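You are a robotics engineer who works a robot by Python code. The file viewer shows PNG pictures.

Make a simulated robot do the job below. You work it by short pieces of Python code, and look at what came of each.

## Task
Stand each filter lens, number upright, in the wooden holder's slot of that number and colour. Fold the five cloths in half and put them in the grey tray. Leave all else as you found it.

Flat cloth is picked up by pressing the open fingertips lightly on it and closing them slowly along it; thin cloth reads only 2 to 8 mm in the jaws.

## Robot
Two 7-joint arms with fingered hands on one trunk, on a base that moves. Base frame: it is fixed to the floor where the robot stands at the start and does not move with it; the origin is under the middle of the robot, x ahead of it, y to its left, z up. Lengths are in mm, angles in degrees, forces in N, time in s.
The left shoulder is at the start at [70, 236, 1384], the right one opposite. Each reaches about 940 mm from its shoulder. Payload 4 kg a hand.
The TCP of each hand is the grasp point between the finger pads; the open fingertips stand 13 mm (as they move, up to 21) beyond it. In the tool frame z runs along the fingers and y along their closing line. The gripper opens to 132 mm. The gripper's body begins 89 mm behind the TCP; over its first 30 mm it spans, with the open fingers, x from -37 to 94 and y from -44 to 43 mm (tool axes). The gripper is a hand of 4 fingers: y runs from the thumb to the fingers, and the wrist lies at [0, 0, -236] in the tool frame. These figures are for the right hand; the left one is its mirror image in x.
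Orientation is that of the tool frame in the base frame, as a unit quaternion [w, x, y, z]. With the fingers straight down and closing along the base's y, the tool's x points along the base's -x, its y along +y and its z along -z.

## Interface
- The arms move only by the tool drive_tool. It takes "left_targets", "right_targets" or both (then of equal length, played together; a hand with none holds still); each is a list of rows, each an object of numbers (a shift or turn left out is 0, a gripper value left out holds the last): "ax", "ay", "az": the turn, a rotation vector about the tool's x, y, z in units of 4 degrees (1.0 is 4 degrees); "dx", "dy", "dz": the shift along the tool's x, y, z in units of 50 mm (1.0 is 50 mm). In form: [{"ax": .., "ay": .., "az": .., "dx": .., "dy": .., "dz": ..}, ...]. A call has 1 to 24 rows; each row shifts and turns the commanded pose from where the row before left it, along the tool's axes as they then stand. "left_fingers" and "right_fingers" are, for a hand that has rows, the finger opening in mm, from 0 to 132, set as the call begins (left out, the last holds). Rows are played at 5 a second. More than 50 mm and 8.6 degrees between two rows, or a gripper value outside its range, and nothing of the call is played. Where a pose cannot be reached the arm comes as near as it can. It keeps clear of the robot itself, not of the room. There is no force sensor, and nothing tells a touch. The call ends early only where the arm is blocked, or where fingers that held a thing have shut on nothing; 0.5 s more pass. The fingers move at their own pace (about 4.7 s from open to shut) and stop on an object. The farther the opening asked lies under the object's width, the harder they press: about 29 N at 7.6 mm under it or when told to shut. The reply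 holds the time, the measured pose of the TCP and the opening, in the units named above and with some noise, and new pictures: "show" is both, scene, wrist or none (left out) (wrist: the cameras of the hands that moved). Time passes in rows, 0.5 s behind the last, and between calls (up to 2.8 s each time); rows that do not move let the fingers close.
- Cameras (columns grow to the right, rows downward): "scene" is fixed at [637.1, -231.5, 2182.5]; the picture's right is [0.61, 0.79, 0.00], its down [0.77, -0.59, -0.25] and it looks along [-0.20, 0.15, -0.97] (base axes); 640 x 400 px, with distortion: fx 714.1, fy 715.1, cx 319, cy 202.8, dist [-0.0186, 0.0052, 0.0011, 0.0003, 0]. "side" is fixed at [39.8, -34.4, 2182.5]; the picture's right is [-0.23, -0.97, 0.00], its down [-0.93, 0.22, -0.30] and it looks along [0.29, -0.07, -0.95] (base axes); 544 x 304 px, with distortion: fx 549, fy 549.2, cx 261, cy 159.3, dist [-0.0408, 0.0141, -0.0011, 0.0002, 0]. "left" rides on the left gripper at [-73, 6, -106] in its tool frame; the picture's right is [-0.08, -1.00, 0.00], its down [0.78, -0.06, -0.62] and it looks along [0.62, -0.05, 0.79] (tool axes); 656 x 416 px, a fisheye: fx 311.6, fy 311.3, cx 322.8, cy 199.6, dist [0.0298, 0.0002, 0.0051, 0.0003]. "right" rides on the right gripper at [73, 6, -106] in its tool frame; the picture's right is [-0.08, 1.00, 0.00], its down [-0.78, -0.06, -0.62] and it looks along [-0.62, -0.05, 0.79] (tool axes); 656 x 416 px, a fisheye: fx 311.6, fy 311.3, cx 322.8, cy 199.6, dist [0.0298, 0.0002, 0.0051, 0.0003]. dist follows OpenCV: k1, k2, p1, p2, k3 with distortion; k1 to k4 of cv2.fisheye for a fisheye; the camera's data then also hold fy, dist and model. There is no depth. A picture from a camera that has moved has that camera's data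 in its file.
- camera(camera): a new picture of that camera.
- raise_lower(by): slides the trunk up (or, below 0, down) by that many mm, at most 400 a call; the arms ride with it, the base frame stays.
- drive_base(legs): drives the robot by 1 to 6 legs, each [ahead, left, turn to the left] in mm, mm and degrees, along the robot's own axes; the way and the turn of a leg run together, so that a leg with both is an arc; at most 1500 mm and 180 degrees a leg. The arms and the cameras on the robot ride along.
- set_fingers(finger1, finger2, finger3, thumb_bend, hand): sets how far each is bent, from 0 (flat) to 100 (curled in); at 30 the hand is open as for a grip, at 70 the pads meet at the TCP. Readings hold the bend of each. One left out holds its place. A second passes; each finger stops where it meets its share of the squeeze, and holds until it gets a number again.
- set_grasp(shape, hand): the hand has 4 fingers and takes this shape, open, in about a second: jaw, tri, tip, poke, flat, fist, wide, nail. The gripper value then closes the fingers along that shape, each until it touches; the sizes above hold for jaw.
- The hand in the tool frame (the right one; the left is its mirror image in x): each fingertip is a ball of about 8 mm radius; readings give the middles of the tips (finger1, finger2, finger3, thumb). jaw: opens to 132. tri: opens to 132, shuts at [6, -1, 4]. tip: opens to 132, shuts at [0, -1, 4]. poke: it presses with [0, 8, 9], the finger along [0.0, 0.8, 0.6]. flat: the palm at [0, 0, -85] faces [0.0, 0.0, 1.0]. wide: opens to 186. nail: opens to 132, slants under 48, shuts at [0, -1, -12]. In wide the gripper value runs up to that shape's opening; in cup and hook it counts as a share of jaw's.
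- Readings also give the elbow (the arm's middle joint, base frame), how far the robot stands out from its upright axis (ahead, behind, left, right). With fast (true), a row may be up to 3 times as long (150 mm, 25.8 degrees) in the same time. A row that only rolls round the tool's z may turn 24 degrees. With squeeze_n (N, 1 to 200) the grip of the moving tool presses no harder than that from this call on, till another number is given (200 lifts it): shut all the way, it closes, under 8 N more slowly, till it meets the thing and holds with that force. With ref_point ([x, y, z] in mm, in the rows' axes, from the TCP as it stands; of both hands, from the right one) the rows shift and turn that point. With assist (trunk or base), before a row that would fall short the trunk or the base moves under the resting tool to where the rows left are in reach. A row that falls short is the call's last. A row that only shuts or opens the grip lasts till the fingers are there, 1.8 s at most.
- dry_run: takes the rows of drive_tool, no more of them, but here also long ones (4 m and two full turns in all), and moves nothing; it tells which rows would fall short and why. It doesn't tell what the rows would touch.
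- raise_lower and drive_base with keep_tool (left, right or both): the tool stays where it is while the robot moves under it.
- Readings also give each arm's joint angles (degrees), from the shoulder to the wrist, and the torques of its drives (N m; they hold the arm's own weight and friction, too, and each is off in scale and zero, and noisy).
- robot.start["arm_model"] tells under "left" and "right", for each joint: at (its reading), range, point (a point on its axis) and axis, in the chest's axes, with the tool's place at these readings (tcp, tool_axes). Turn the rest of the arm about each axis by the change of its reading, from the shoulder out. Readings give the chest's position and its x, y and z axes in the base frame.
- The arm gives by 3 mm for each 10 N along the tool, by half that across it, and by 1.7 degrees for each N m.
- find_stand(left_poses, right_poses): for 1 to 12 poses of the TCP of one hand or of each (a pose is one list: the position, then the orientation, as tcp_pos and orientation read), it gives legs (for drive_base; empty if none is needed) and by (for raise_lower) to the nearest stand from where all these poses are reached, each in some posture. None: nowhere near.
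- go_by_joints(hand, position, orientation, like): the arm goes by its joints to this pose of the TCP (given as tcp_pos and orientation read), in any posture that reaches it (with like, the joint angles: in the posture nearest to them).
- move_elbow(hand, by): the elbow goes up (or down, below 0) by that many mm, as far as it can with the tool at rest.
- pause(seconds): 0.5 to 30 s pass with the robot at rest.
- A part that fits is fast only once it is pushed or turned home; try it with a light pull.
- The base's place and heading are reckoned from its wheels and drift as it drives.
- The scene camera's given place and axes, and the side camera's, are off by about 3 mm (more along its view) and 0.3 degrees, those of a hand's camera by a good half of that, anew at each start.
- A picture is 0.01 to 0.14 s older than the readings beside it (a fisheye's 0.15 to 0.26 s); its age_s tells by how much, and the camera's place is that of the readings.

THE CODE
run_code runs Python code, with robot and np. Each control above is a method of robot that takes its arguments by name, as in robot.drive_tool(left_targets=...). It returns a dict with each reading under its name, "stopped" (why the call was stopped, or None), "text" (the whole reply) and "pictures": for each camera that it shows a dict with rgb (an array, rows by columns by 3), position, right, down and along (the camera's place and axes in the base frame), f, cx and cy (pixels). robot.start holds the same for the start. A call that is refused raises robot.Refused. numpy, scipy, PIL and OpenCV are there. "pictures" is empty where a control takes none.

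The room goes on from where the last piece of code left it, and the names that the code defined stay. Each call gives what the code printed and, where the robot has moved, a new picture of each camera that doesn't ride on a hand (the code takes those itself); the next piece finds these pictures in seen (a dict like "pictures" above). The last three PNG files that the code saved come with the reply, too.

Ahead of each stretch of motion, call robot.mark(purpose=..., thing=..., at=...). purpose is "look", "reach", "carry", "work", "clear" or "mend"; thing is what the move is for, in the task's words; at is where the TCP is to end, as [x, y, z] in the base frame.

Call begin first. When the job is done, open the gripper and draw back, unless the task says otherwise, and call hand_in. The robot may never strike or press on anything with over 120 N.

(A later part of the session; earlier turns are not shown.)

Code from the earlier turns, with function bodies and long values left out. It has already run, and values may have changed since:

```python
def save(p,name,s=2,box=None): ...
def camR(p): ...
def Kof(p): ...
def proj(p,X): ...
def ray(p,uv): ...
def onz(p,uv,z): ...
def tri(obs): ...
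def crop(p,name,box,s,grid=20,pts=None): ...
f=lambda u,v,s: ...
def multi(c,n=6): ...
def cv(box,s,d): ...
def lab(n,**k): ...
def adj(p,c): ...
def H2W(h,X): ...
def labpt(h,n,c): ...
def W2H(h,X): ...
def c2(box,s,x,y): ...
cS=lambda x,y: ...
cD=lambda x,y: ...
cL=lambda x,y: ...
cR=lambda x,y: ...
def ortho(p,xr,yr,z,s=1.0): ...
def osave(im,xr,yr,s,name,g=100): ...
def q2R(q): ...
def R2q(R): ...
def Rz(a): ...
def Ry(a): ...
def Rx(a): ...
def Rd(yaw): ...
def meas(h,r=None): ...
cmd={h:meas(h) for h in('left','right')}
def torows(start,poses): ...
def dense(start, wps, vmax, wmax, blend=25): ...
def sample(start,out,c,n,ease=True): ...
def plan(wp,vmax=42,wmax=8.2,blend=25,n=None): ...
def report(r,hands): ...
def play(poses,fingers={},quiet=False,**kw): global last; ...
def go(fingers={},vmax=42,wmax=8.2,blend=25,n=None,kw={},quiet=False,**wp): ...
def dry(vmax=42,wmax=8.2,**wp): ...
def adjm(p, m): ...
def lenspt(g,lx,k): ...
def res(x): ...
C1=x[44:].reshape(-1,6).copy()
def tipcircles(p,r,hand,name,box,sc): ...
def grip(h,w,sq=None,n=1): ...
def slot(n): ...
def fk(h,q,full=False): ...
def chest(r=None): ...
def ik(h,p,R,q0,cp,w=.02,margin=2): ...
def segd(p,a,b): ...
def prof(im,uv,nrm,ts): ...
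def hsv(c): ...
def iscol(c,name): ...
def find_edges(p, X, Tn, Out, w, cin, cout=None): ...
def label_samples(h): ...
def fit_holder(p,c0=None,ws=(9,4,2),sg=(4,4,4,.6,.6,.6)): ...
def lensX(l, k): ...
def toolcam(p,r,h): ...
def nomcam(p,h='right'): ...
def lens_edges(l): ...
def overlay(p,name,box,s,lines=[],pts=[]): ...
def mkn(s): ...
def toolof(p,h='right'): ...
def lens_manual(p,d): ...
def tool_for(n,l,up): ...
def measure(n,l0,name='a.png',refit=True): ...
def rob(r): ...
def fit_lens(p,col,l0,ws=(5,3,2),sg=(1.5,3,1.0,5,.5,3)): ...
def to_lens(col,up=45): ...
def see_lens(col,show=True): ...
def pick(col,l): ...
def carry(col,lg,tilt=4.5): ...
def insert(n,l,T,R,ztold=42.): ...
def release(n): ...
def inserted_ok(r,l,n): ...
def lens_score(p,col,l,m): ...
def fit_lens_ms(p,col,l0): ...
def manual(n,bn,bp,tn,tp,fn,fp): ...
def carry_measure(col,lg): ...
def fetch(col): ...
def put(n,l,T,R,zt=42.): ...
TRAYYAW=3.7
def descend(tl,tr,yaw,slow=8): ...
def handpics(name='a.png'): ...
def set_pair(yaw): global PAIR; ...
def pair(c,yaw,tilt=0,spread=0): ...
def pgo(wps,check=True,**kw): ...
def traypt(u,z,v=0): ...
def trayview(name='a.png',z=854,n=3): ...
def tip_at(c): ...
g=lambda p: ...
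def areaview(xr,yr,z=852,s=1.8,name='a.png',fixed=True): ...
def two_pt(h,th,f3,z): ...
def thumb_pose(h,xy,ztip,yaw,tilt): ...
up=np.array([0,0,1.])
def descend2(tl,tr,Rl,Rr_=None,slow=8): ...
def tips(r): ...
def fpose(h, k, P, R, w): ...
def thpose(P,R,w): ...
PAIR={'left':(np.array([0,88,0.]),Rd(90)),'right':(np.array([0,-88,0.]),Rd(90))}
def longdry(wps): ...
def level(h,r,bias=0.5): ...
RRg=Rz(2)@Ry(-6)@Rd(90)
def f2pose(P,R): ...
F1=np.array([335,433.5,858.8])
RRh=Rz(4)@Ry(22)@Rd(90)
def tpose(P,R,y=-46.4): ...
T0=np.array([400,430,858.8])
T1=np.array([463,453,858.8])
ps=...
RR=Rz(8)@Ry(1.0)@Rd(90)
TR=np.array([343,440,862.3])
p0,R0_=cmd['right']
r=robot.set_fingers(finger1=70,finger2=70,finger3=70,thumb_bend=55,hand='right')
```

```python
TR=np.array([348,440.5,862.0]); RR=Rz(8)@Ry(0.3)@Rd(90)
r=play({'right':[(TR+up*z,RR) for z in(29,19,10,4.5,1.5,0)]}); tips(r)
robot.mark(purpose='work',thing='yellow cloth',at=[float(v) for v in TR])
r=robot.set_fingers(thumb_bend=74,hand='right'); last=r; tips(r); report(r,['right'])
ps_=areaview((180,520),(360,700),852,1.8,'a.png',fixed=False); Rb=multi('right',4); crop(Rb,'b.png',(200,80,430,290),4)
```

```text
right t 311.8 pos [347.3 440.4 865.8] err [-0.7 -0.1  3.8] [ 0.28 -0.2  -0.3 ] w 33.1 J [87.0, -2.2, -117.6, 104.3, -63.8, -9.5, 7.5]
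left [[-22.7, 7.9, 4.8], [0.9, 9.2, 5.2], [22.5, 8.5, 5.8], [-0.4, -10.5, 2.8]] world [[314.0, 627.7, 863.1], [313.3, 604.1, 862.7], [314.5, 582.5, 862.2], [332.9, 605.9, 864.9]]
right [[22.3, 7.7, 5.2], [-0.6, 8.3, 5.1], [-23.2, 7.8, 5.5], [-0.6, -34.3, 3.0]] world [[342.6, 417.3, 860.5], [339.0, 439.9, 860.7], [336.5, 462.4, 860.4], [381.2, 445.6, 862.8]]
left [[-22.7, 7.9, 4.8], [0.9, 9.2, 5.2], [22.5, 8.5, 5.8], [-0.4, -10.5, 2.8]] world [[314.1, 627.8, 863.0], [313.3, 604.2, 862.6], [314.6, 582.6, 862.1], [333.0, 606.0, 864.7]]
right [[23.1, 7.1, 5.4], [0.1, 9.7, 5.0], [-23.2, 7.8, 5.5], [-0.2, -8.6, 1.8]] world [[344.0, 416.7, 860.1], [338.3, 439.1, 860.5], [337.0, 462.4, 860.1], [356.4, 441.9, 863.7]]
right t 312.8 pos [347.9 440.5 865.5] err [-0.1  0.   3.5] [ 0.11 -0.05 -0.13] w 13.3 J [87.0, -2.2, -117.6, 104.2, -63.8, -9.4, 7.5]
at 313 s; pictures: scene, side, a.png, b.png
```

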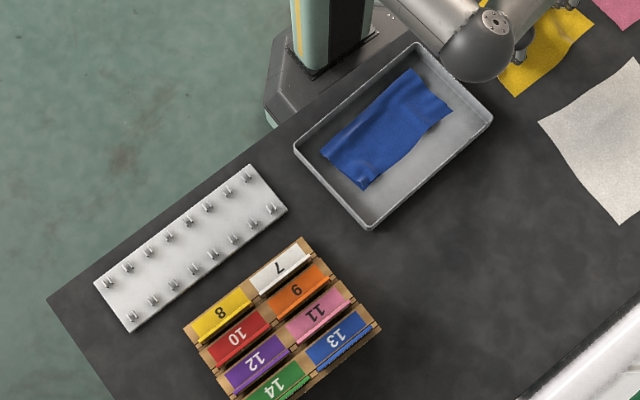

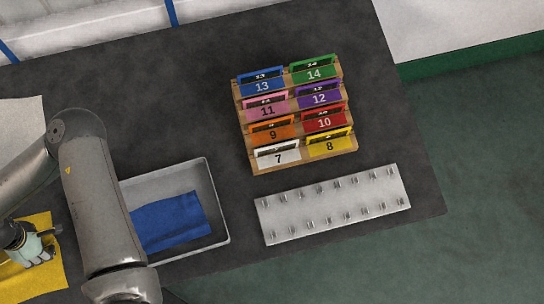

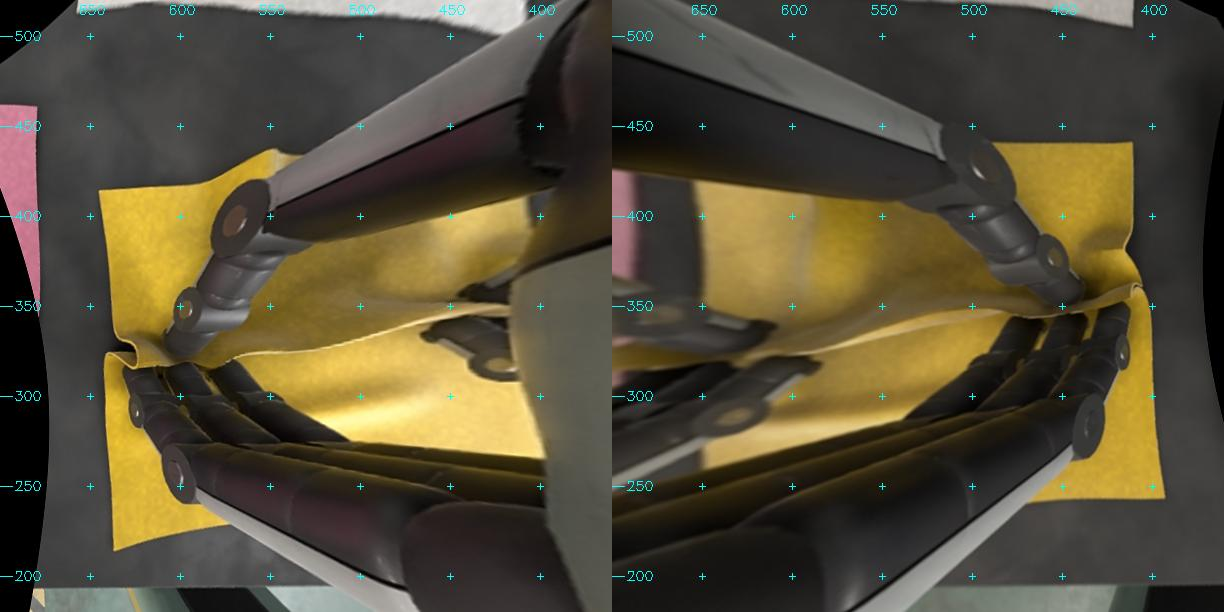

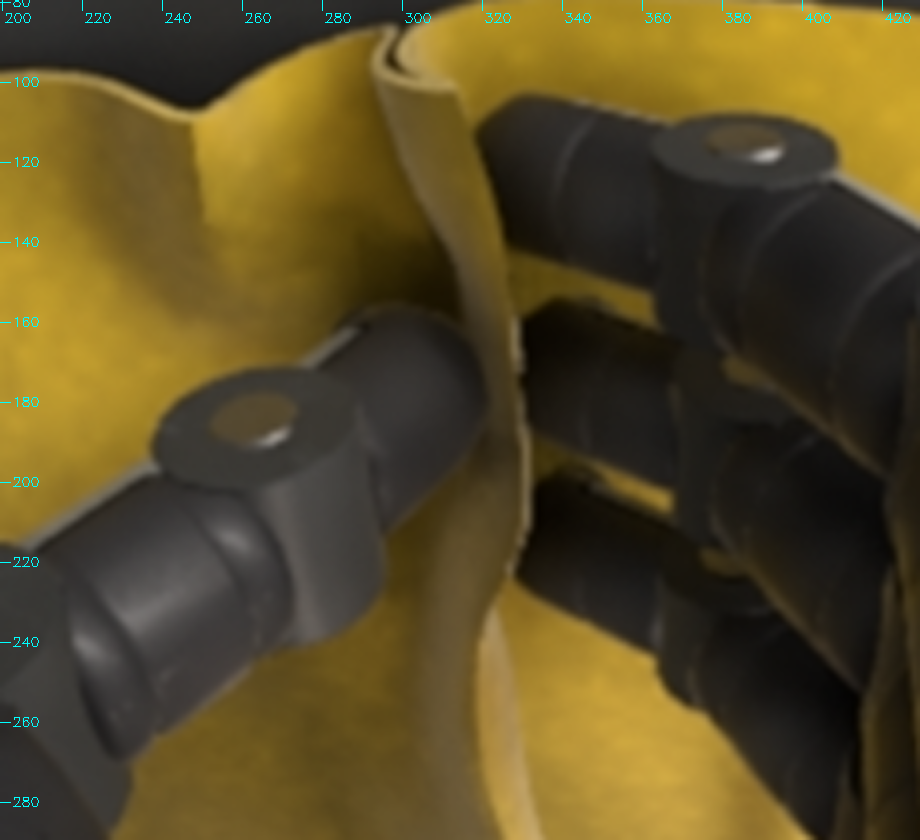

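```python
for h in cmd: cmd[h]=(cmd[h][0].copy(),cmd[h][1])
def yawof():
    d=cmd['left'][0]-cmd['right'][0]; return float(np.degrees(np.arctan2(-d[0],d[1])))
y0=yawof(); c=set_pair(y0); print(c,y0,np.linalg.norm(cmd['left'][0]-cmd['right'][0]))
def square(y0):
    # the same spacing, but both hands level and square to their line
    global PAIR
    s=np.linalg.norm((cmd['left'][0]-cmd['right'][0])[:2])/2
    PAIR={'left':(np.array([0,s,1.]),Rd(90)),'right':(np.array([0,-s,-1.]),Rd(90))}
square(y0); Y=TRAYYAW
robot.mark(purpose='carry',thing='yellow cloth',at=[float(v) for v in traypt(62,1010)])
r=pgo([pair(c+[0,0,60],y0,0,2),pair(c+[55,-10,150],5,0,7),pair(traypt(62,1012),Y,0,7)],vmax=30,blend=30)
tips(r)
Lb,Rb=handpics('b.png'); HANG=(Lb,Rb)
```

```text
[333.7  523.75 862.8 ] 9.746680009083725 168.94605647957576
left t 317.7 pos [ 407.8  248.3 1013.1] err [-0.39 -1.49  0.1 ] [0.16 0.01 0.19] w 11.9 J [103.7, -12.3, -106.0, 90.1, -71.1, 13.2, 16.3]
right t 317.7 pos [ 419.    73.6 1010.4] err [-0.55 -0.62 -0.6 ] [-0.07 -0.25  0.11] w 12.2 J [116.6, 61.4, -125.9, 125.3, -73.0, 2.7, -33.1]
left [[-22.7, 7.9, 4.8], [0.2, 10.7, 7.2], [22.5, 8.5, 5.8], [0.1, -5.0, 0.5]] world [[398.4, 270.4, 1008.4], [397.1, 247.4, 1005.9], [400.8, 225.3, 1007.2], [412.8, 248.5, 1012.6]]
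right [[23.4, 8.1, 4.9], [0.4, 10.7, 5.6], [-23.2, 7.8, 5.5], [-0.8, -7.7, 1.8]] world [[412.5, 49.7, 1005.5], [408.4, 72.5, 1004.8], [409.7, 96.2, 1004.8], [426.6, 74.9, 1008.6]]
at 318 s; pictures: scene, side, b.png
```

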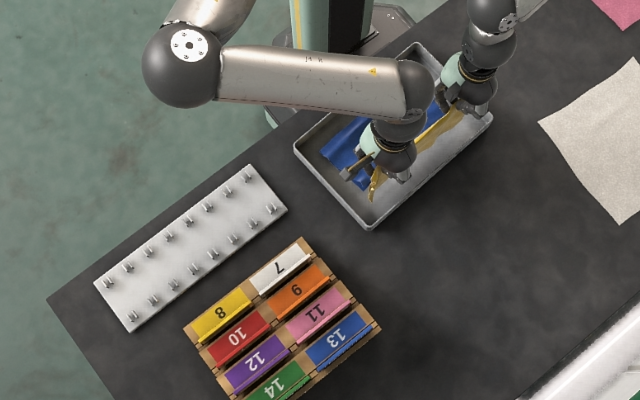

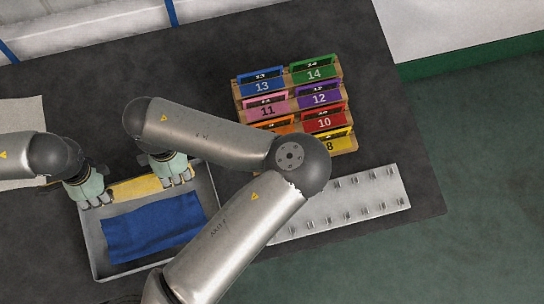

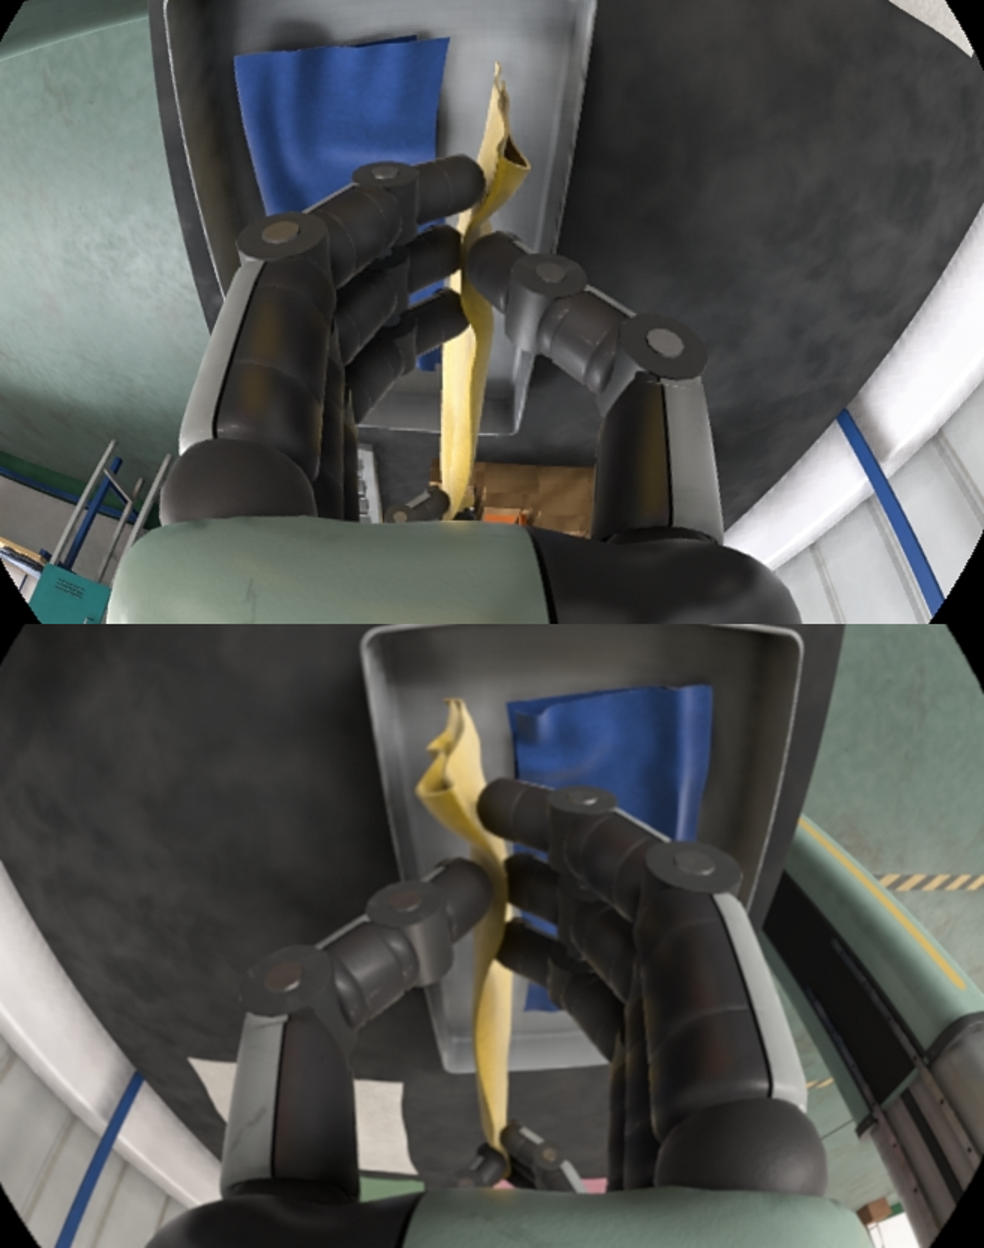

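```python
robot.mark(purpose='carry',thing='yellow cloth',at=[float(v) for v in traypt(-30,886)])
r=pgo([pair(traypt(56,974),Y,0,7),pair(traypt(32,941),Y,-4,7),pair(traypt(0,907),Y,-8,7),pair(traypt(-32,886),Y,-10,7)],vmax=16)
tips(r)
trayview('a.png'); Lb,Rb=handpics('b.png')
```

```text
left t 320.7 pos [314.2 242.9 886.6] err [-0.19 -0.82 -0.4 ] [ 0.25  0.02 -0.1 ] w 11.9 J [88.6, -22.9, -115.6, 97.2, -70.9, -12.8, 33.6]
right t 320.7 pos [324.5  67.5 883.9] err [-1.24 -0.65 -1.1 ] [-0.01  0.1   0.04] w 12.2 J [85.3, 77.0, -121.7, 135.8, -56.0, -33.5, -44.3]
left [[-22.7, 7.9, 4.8], [0.2, 10.7, 7.2], [22.5, 8.5, 5.8], [0.1, -5.0, 0.5]] world [[305.8, 265.1, 880.6], [304.9, 242.2, 877.7], [308.3, 220.0, 879.3], [319.2, 243.1, 887.0]]
right [[23.4, 8.1, 4.9], [0.4, 10.7, 5.6], [-23.2, 7.8, 5.5], [-0.8, -7.7, 1.8]] world [[318.9, 43.7, 877.7], [315.0, 66.5, 876.5], [316.3, 90.2, 877.1], [332.3, 68.8, 883.5]]
at 321 s; pictures: scene, side, a.png, b.png
```

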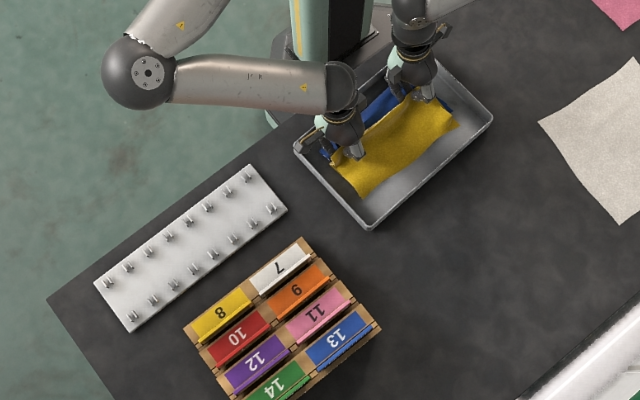

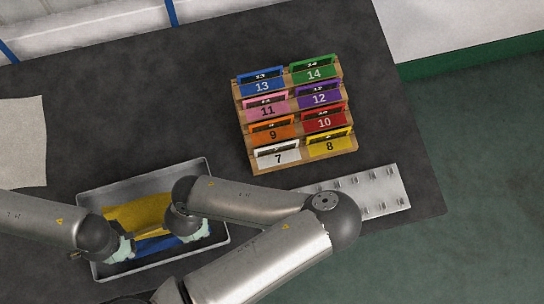

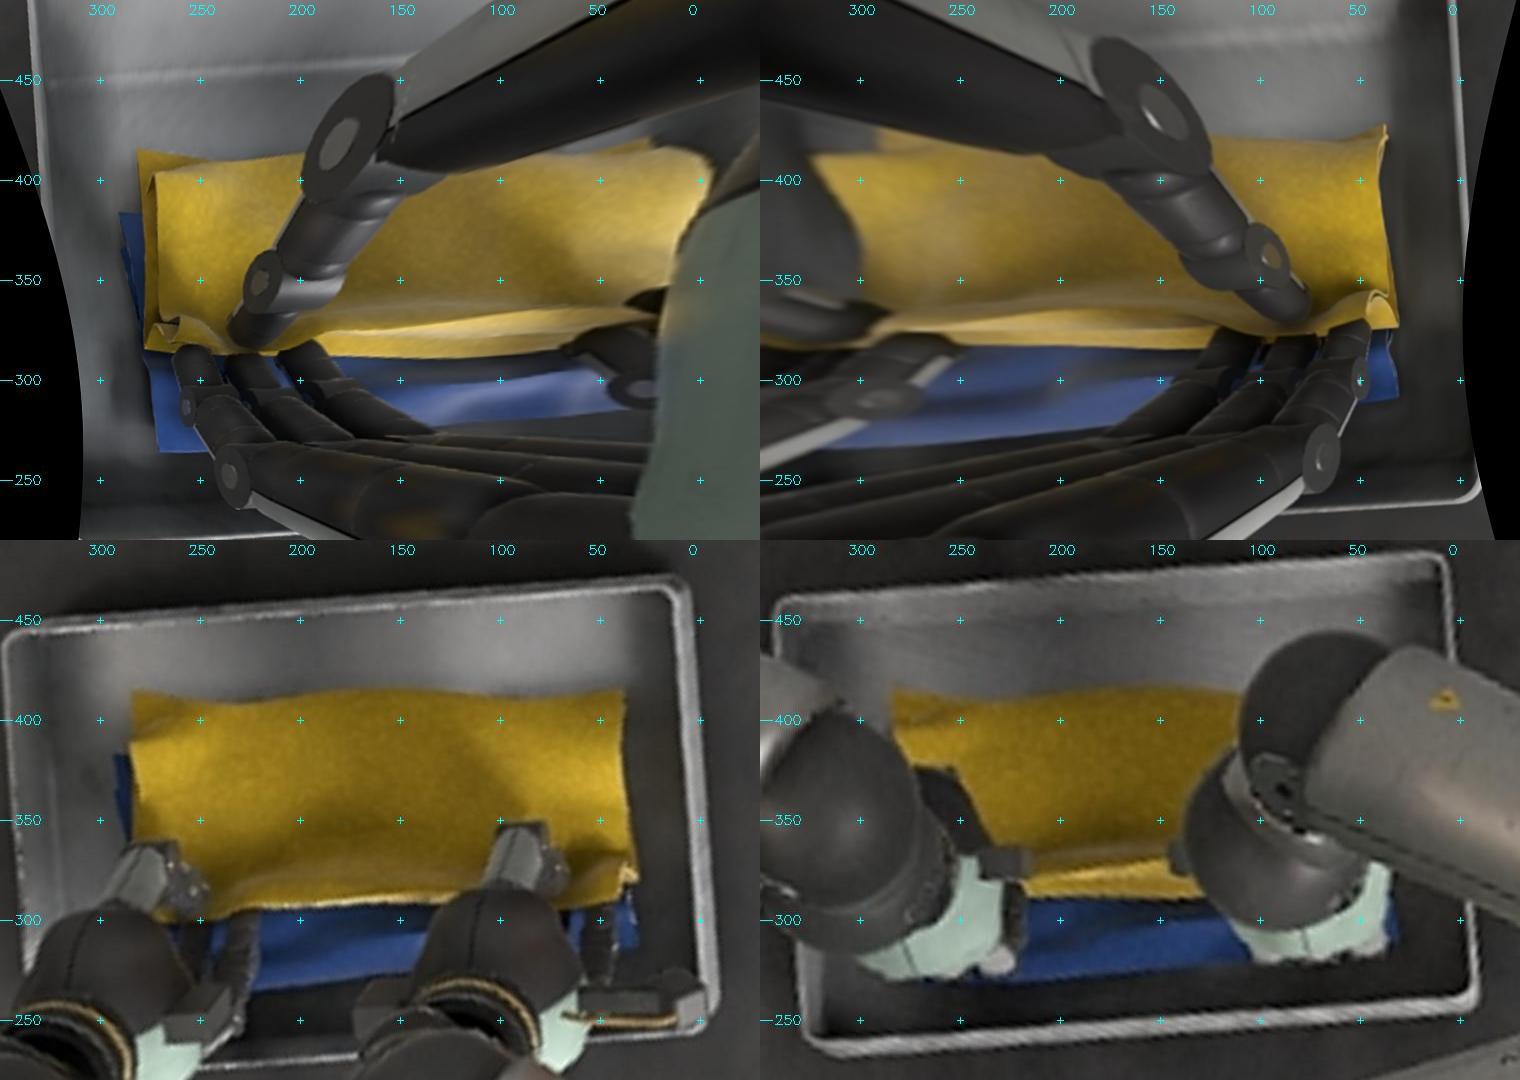

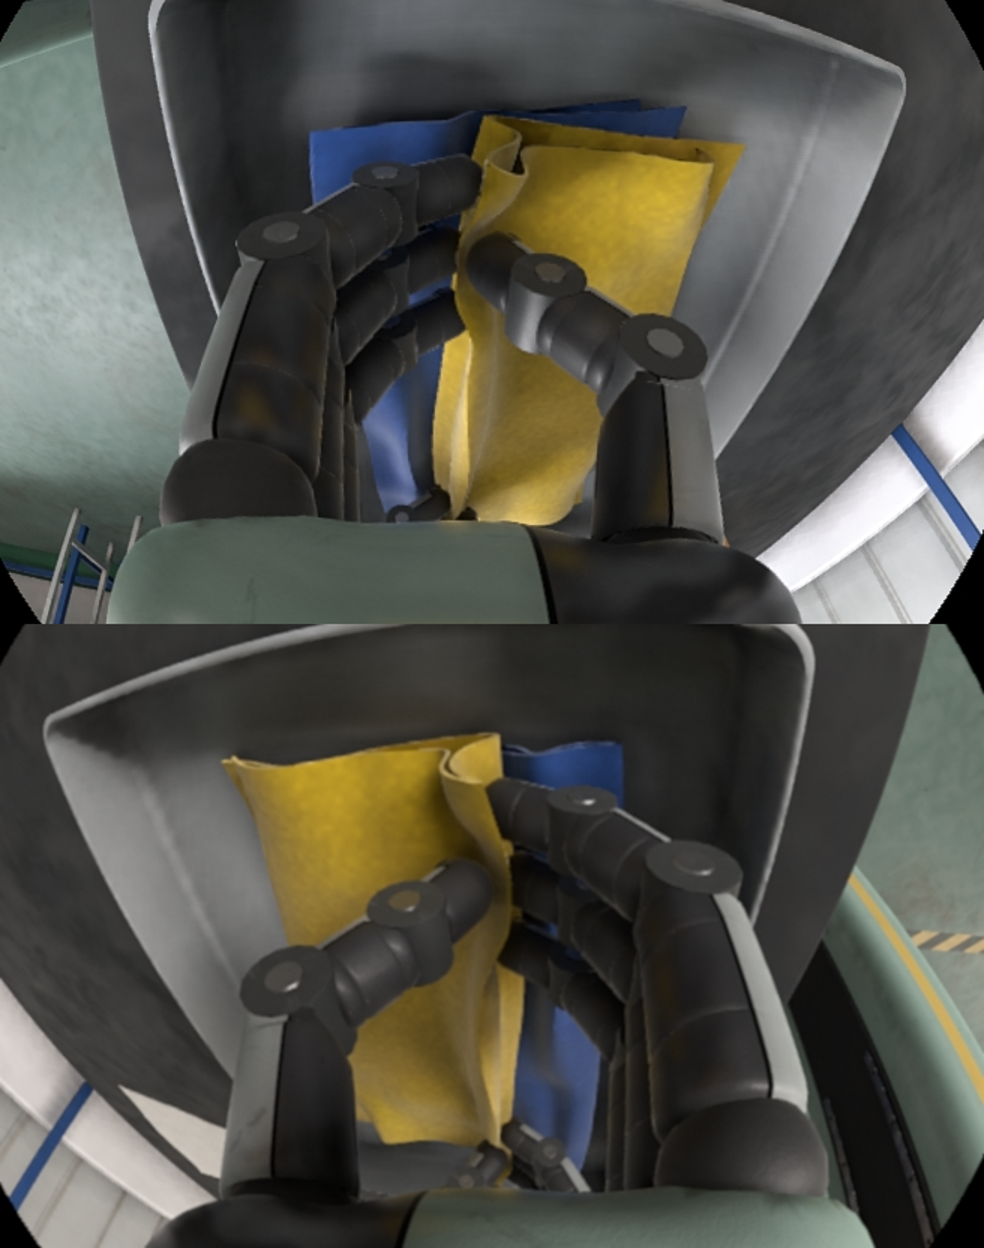

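```python
Lb,Rb=multi('left',6),multi('right',6)
crop(Lb,'a.png',(380,60,520,200),7); crop(Rb,'b.png',(130,60,270,200),7)
Sd=adj(multi('side',8),C1[1]); c_=proj(Sd,np.array([[380,170,860.]]))[0]; crop(Sd,'c.png',(int(c_[0])-70,int(c_[1])-45,int(c_[0])+70,int(c_[1])+45),8)
```

```text
at 321 s; pictures: a.png, b.png, c.png
```

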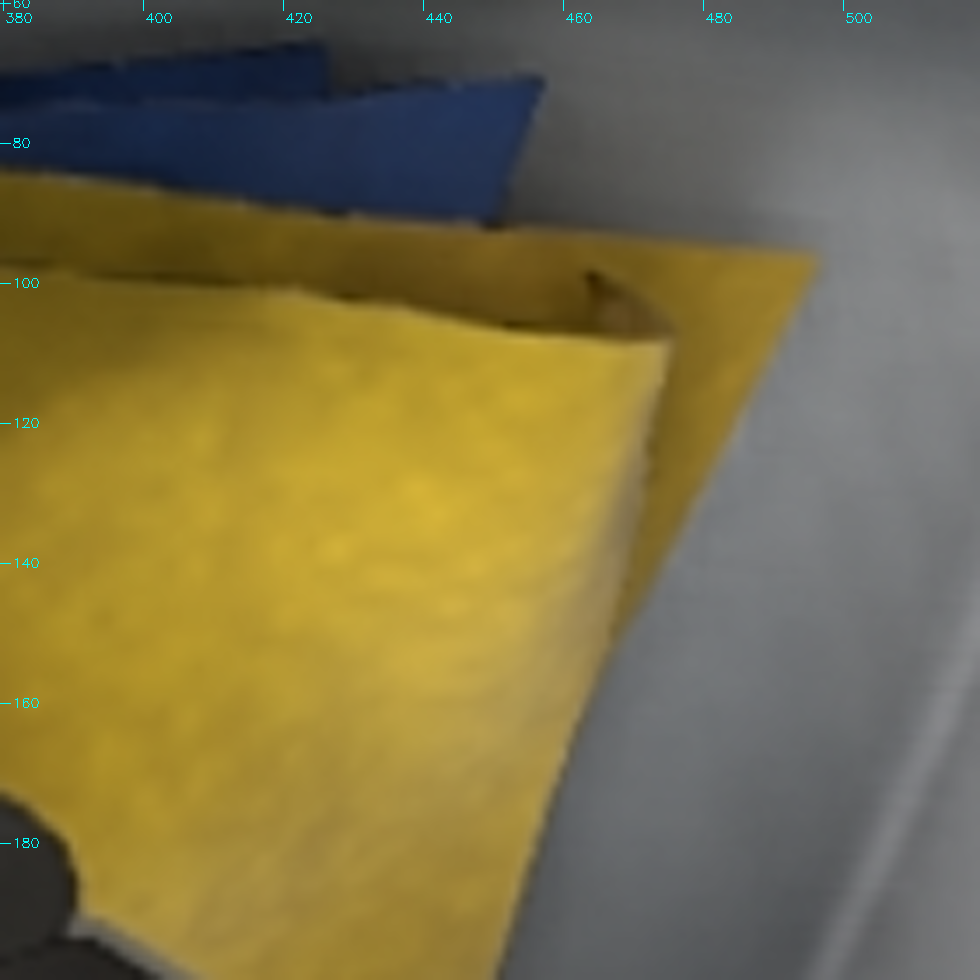

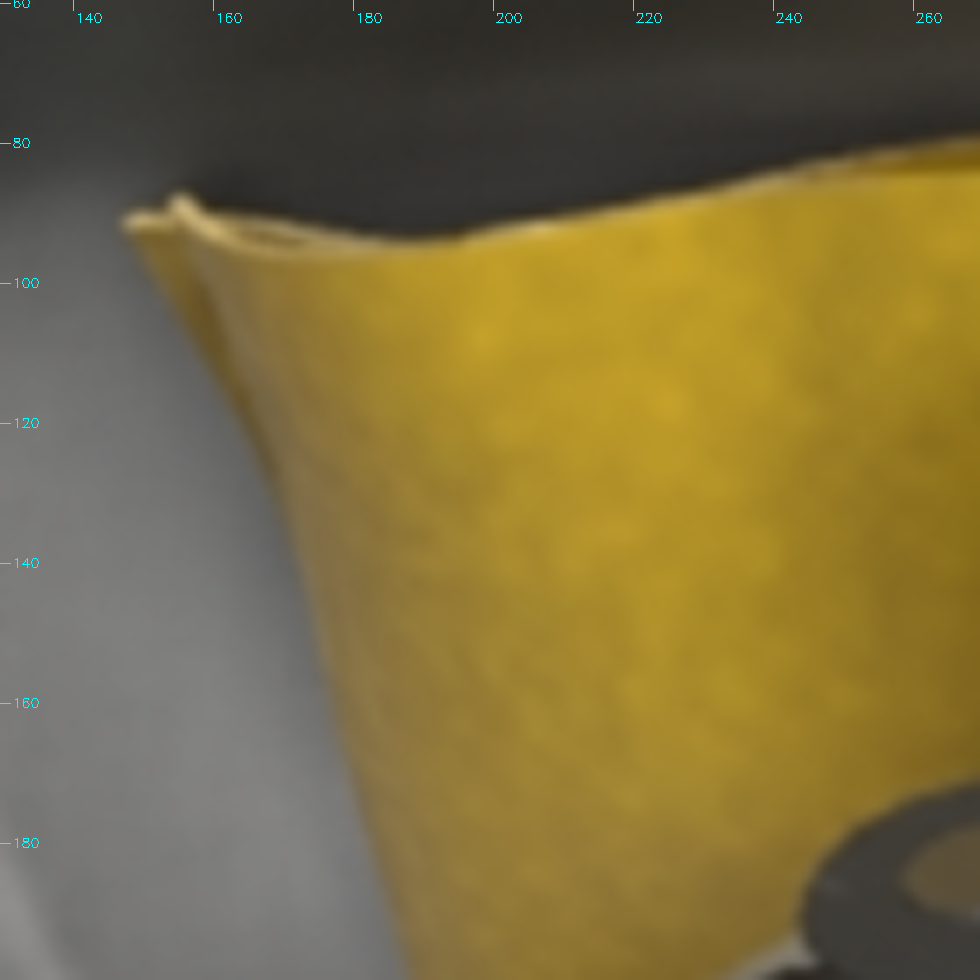

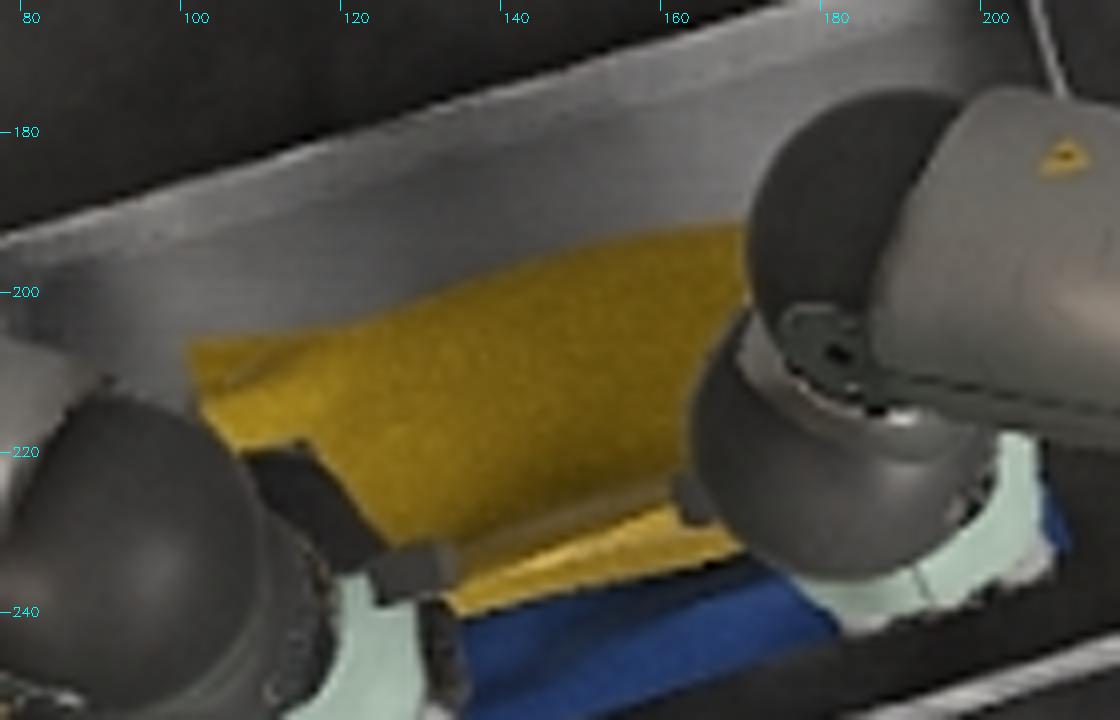

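```python
r=pgo([pair(traypt(-44,894),Y,-7,7),pair(traypt(-55,888),Y,-5,7)],vmax=8,blend=6)
tips(r)
trayview('a.png'); Lb,Rb=handpics('b.png')
```

```text
left t 322.3 pos [290.6 241.9 888.2] err [-0.84 -0.34 -0.8 ] [ 0.09  0.06 -0.13] w 11.9 J [87.5, -21.5, -113.8, 98.3, -70.4, -9.8, 32.9]
right t 322.3 pos [301.5  66.2 885.9] err [-1.29 -0.46 -1.1 ] [0.08 0.06 0.04] w 12.2 J [85.8, 76.7, -121.2, 136.7, -61.1, -29.5, -40.7]
left [[-22.7, 7.9, 4.8], [0.2, 10.7, 7.2], [22.5, 8.5, 5.8], [0.1, -5.0, 0.5]] world [[281.7, 264.1, 882.8], [280.6, 241.1, 880.1], [284.0, 219.0, 881.7], [295.6, 242.1, 888.1]]
right [[23.4, 8.1, 4.9], [0.4, 10.7, 5.6], [-23.2, 7.8, 5.5], [-0.8, -7.7, 1.8]] world [[295.4, 42.4, 880.3], [291.4, 65.1, 879.4], [292.7, 88.9, 879.8], [309.3, 67.5, 884.8]]
at 323 s; pictures: scene, side, a.png, b.png
```

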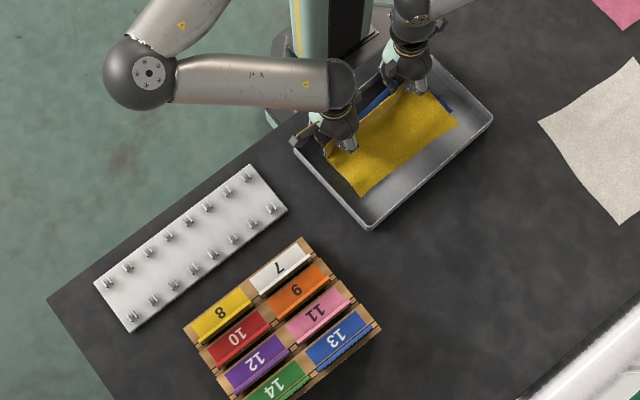

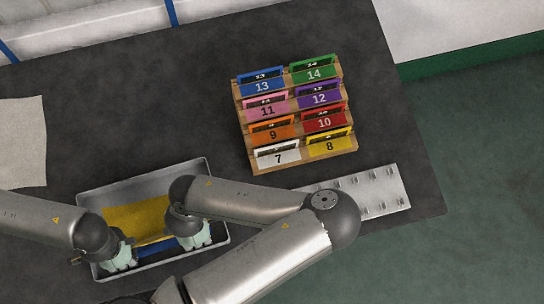

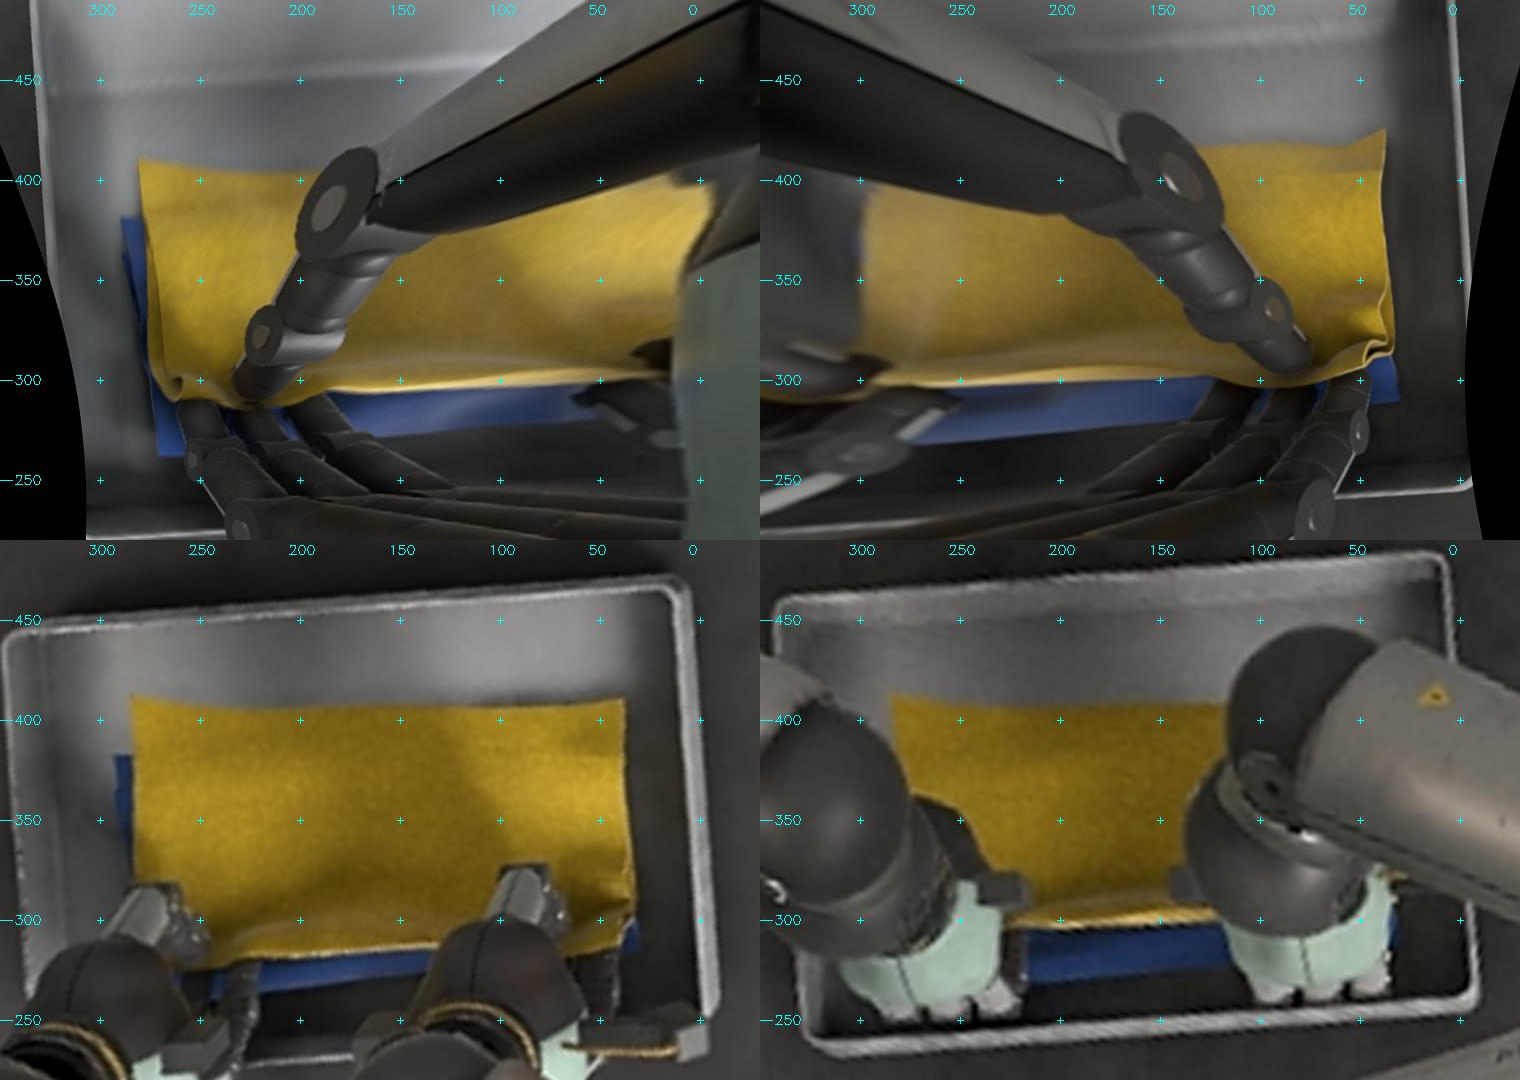

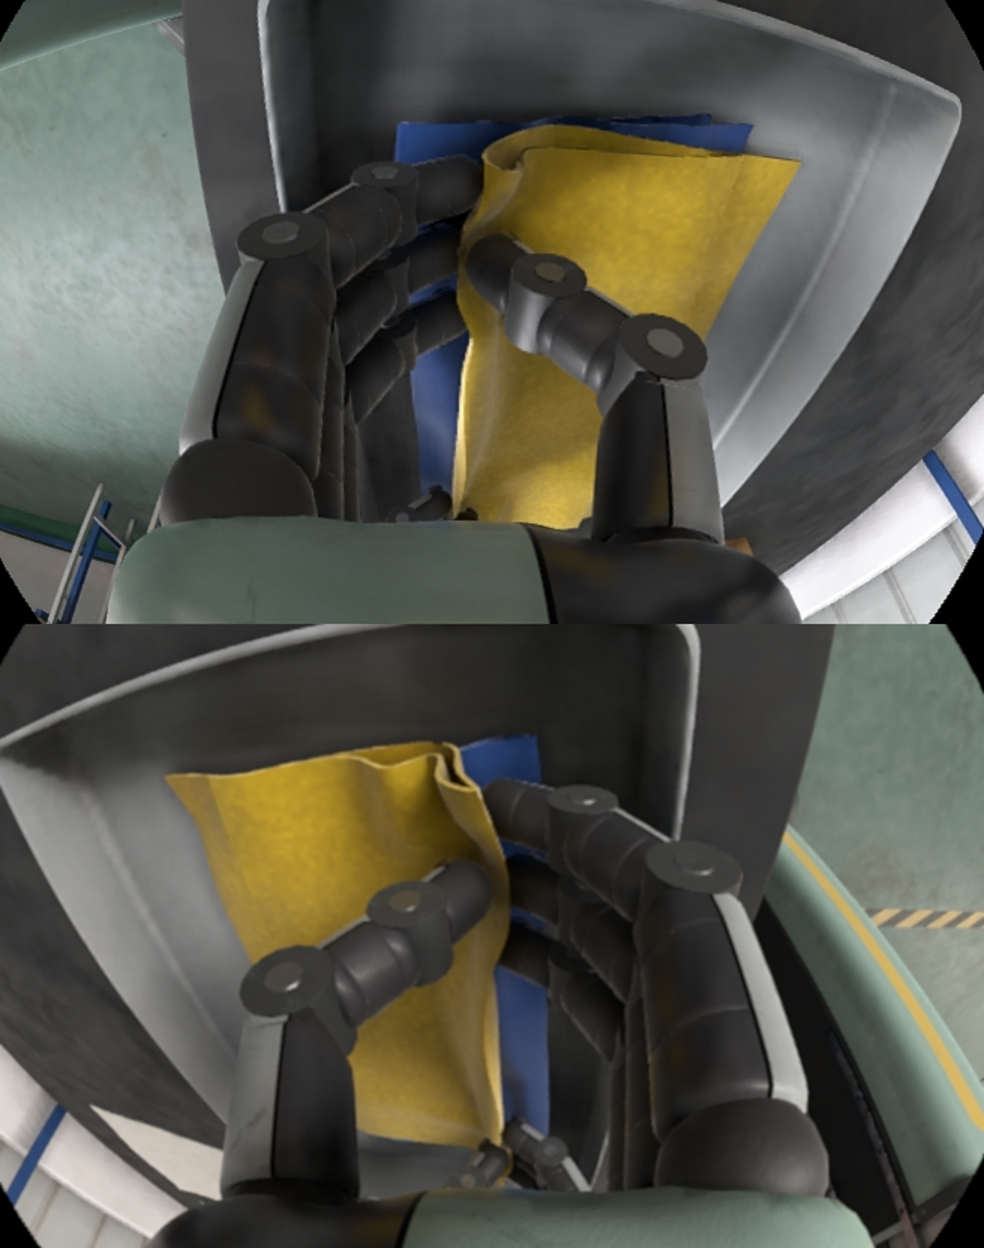

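```python
robot.mark(purpose='clear',thing='yellow cloth',at=[float(v) for v in traypt(-30,945)])
for h in('left','right'): r=robot.set_fingers(thumb_bend=46,hand=h); last=r; print(r[h+'_bend'])
r=pgo([pair(traypt(-62,903),Y,-3,7),pair(traypt(-60,922),Y,0,7),pair(traypt(-10,950),Y,0,7)],vmax=22,blend=12)
tips(r)
trayview('a.png',858); Lb,Rb=handpics('b.png')
```

```text
[70.0, 70.0, 70.0, 47.0]
[70.0, 69.0, 70.0, 47.0]
left t 327.4 pos [335.2 243.7 950.4] err [-1.14 -1.44 -0.6 ] [ 0.25 -0.07 -0.21] w 46.4 J [93.3, -15.0, -106.2, 96.6, -72.9, 1.1, 24.6]
right t 327.4 pos [346.5  68.8 948.3] err [-1.2  -0.77 -0.7 ] [ 0.08 -0.08  0.03] w 46.4 J [94.8, 71.5, -112.8, 133.8, -75.4, -11.7, -33.0]
left [[-22.7, 7.9, 4.8], [-0.2, 8.1, 5.2], [22.5, 8.5, 5.8], [-0.8, -49.3, 3.5]] world [[325.9, 265.9, 945.7], [327.1, 243.4, 945.2], [328.1, 220.7, 944.5], [384.4, 247.5, 947.0]]
right [[23.4, 8.1, 4.9], [0.0, 9.1, 6.0], [-23.2, 7.8, 5.5], [-0.1, -48.5, 4.8]] world [[339.9, 44.9, 943.4], [337.4, 68.2, 942.3], [337.2, 91.5, 942.8], [394.9, 72.1, 943.6]]
at 327 s; pictures: scene, side, a.png, b.png
```

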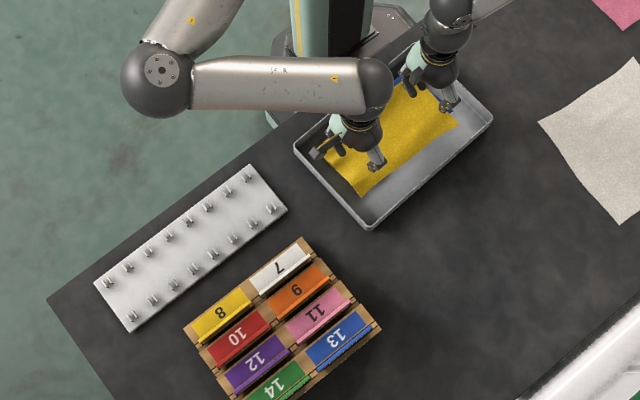

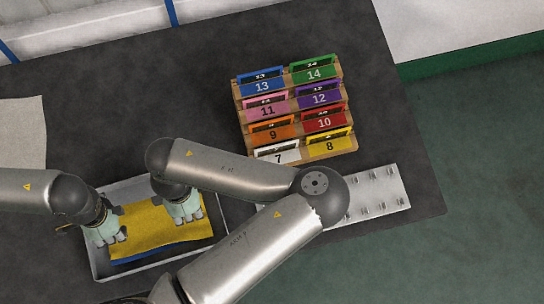

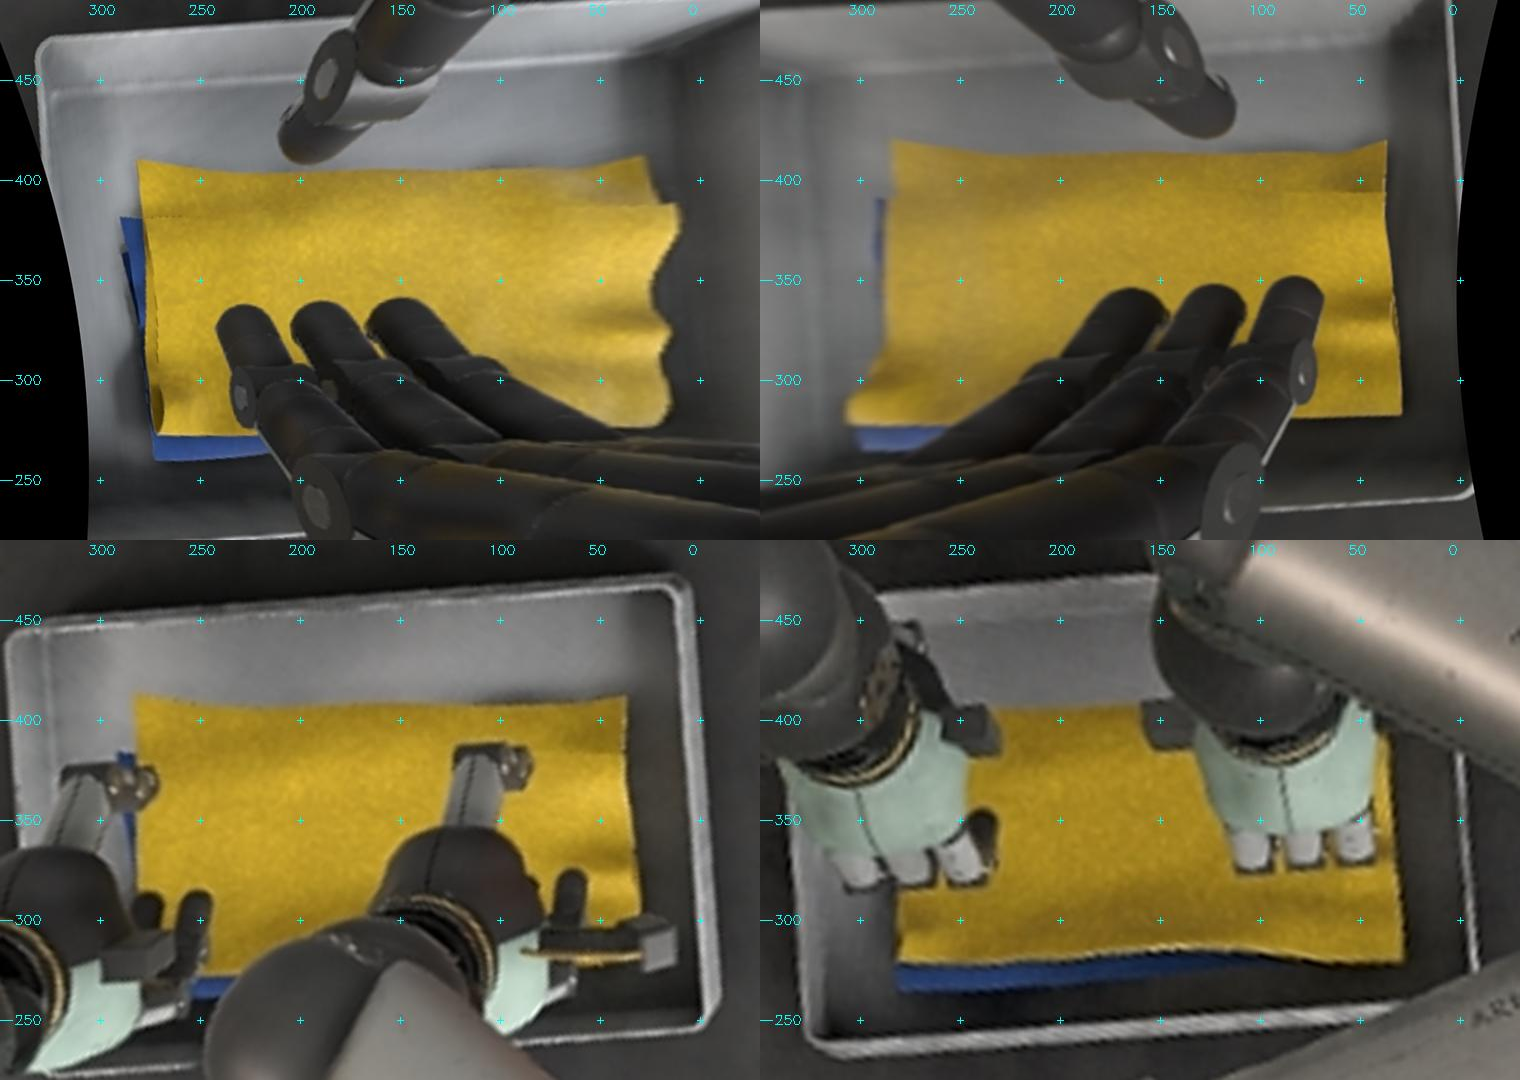

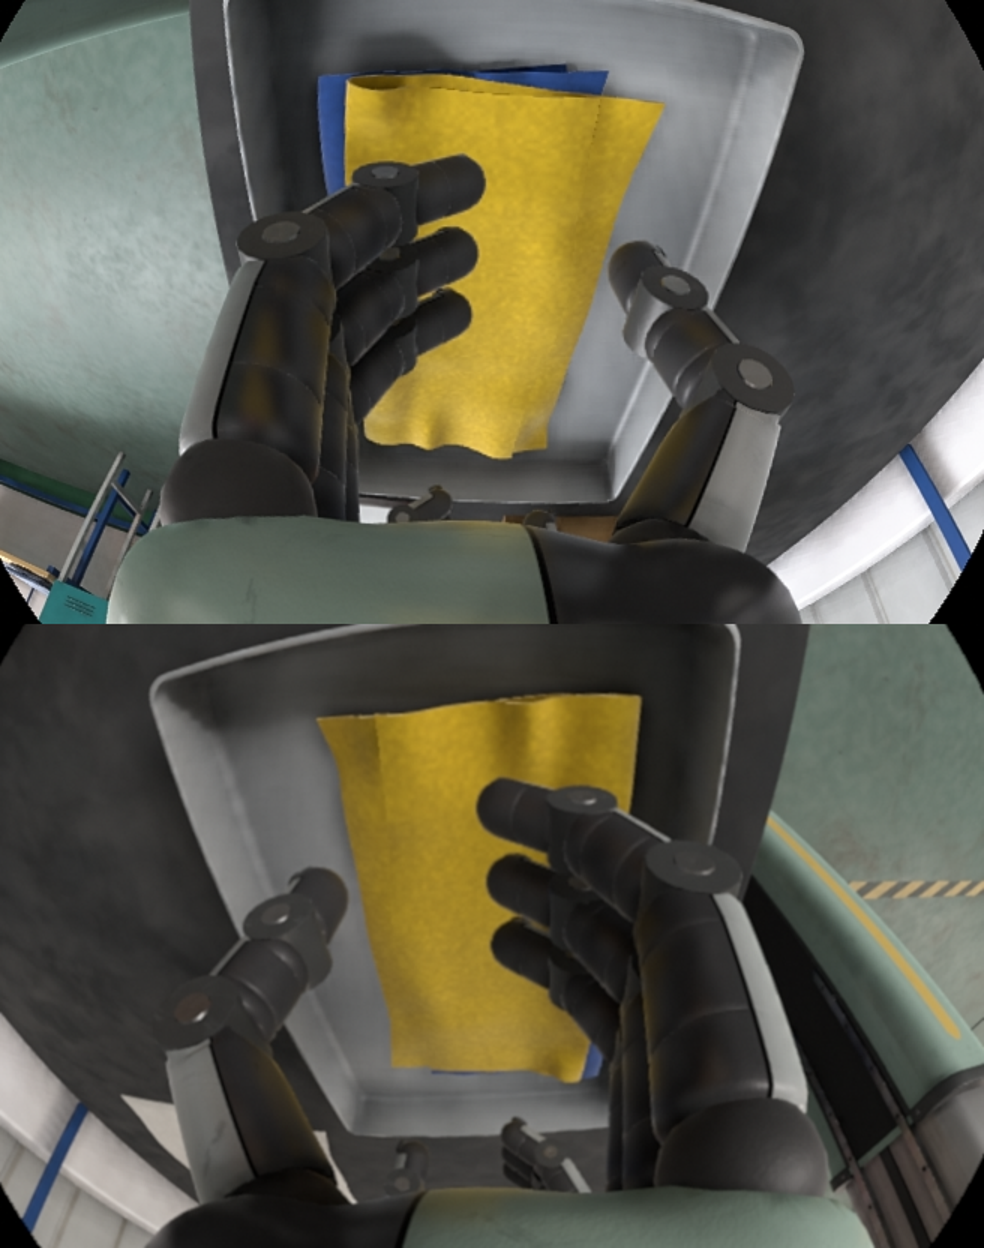

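```python
robot.mark(purpose='reach',thing='white cloth',at=[612,620,866])
PAIR={'left':(np.array([0,88,0.]),Rd(90)),'right':(np.array([0,-88,0.]),Rd(90))}
r=pgo([pair([470,330,965],1),pair([607,532,935],-3)],vmax=42,blend=60)
tips(r)
ps_=areaview((470,810),(360,700),852,1.8,'a.png')
```

```text
left t 331.2 pos [611.  618.7 935.1] err [-0.61 -1.18  0.1 ] [ 0.16 -0.   -0.08] w 46.4 J [100.2, 26.0, -126.7, 77.8, -60.1, 15.1, -40.5]
right t 331.2 pos [601.9 444.  934.7] err [-0.49 -0.12 -0.3 ] [ 0.07 -0.25 -0.24] w 46.4 J [91.5, -9.6, -116.1, 51.5, -69.4, 16.9, -22.6]
left [[-22.7, 7.9, 4.8], [-0.2, 8.1, 5.2], [22.5, 8.5, 5.8], [-0.8, -49.3, 3.5]] world [[604.3, 641.8, 930.4], [602.9, 619.3, 929.9], [601.3, 596.7, 929.2], [660.3, 616.9, 931.6]]
right [[23.4, 8.1, 4.9], [0.0, 9.1, 6.0], [-23.2, 7.8, 5.5], [-0.1, -48.5, 4.8]] world [[592.5, 421.1, 929.7], [592.8, 444.5, 928.7], [595.4, 467.6, 929.2], [650.3, 441.4, 930.1]]
at 331 s; pictures: scene, side, a.png
```

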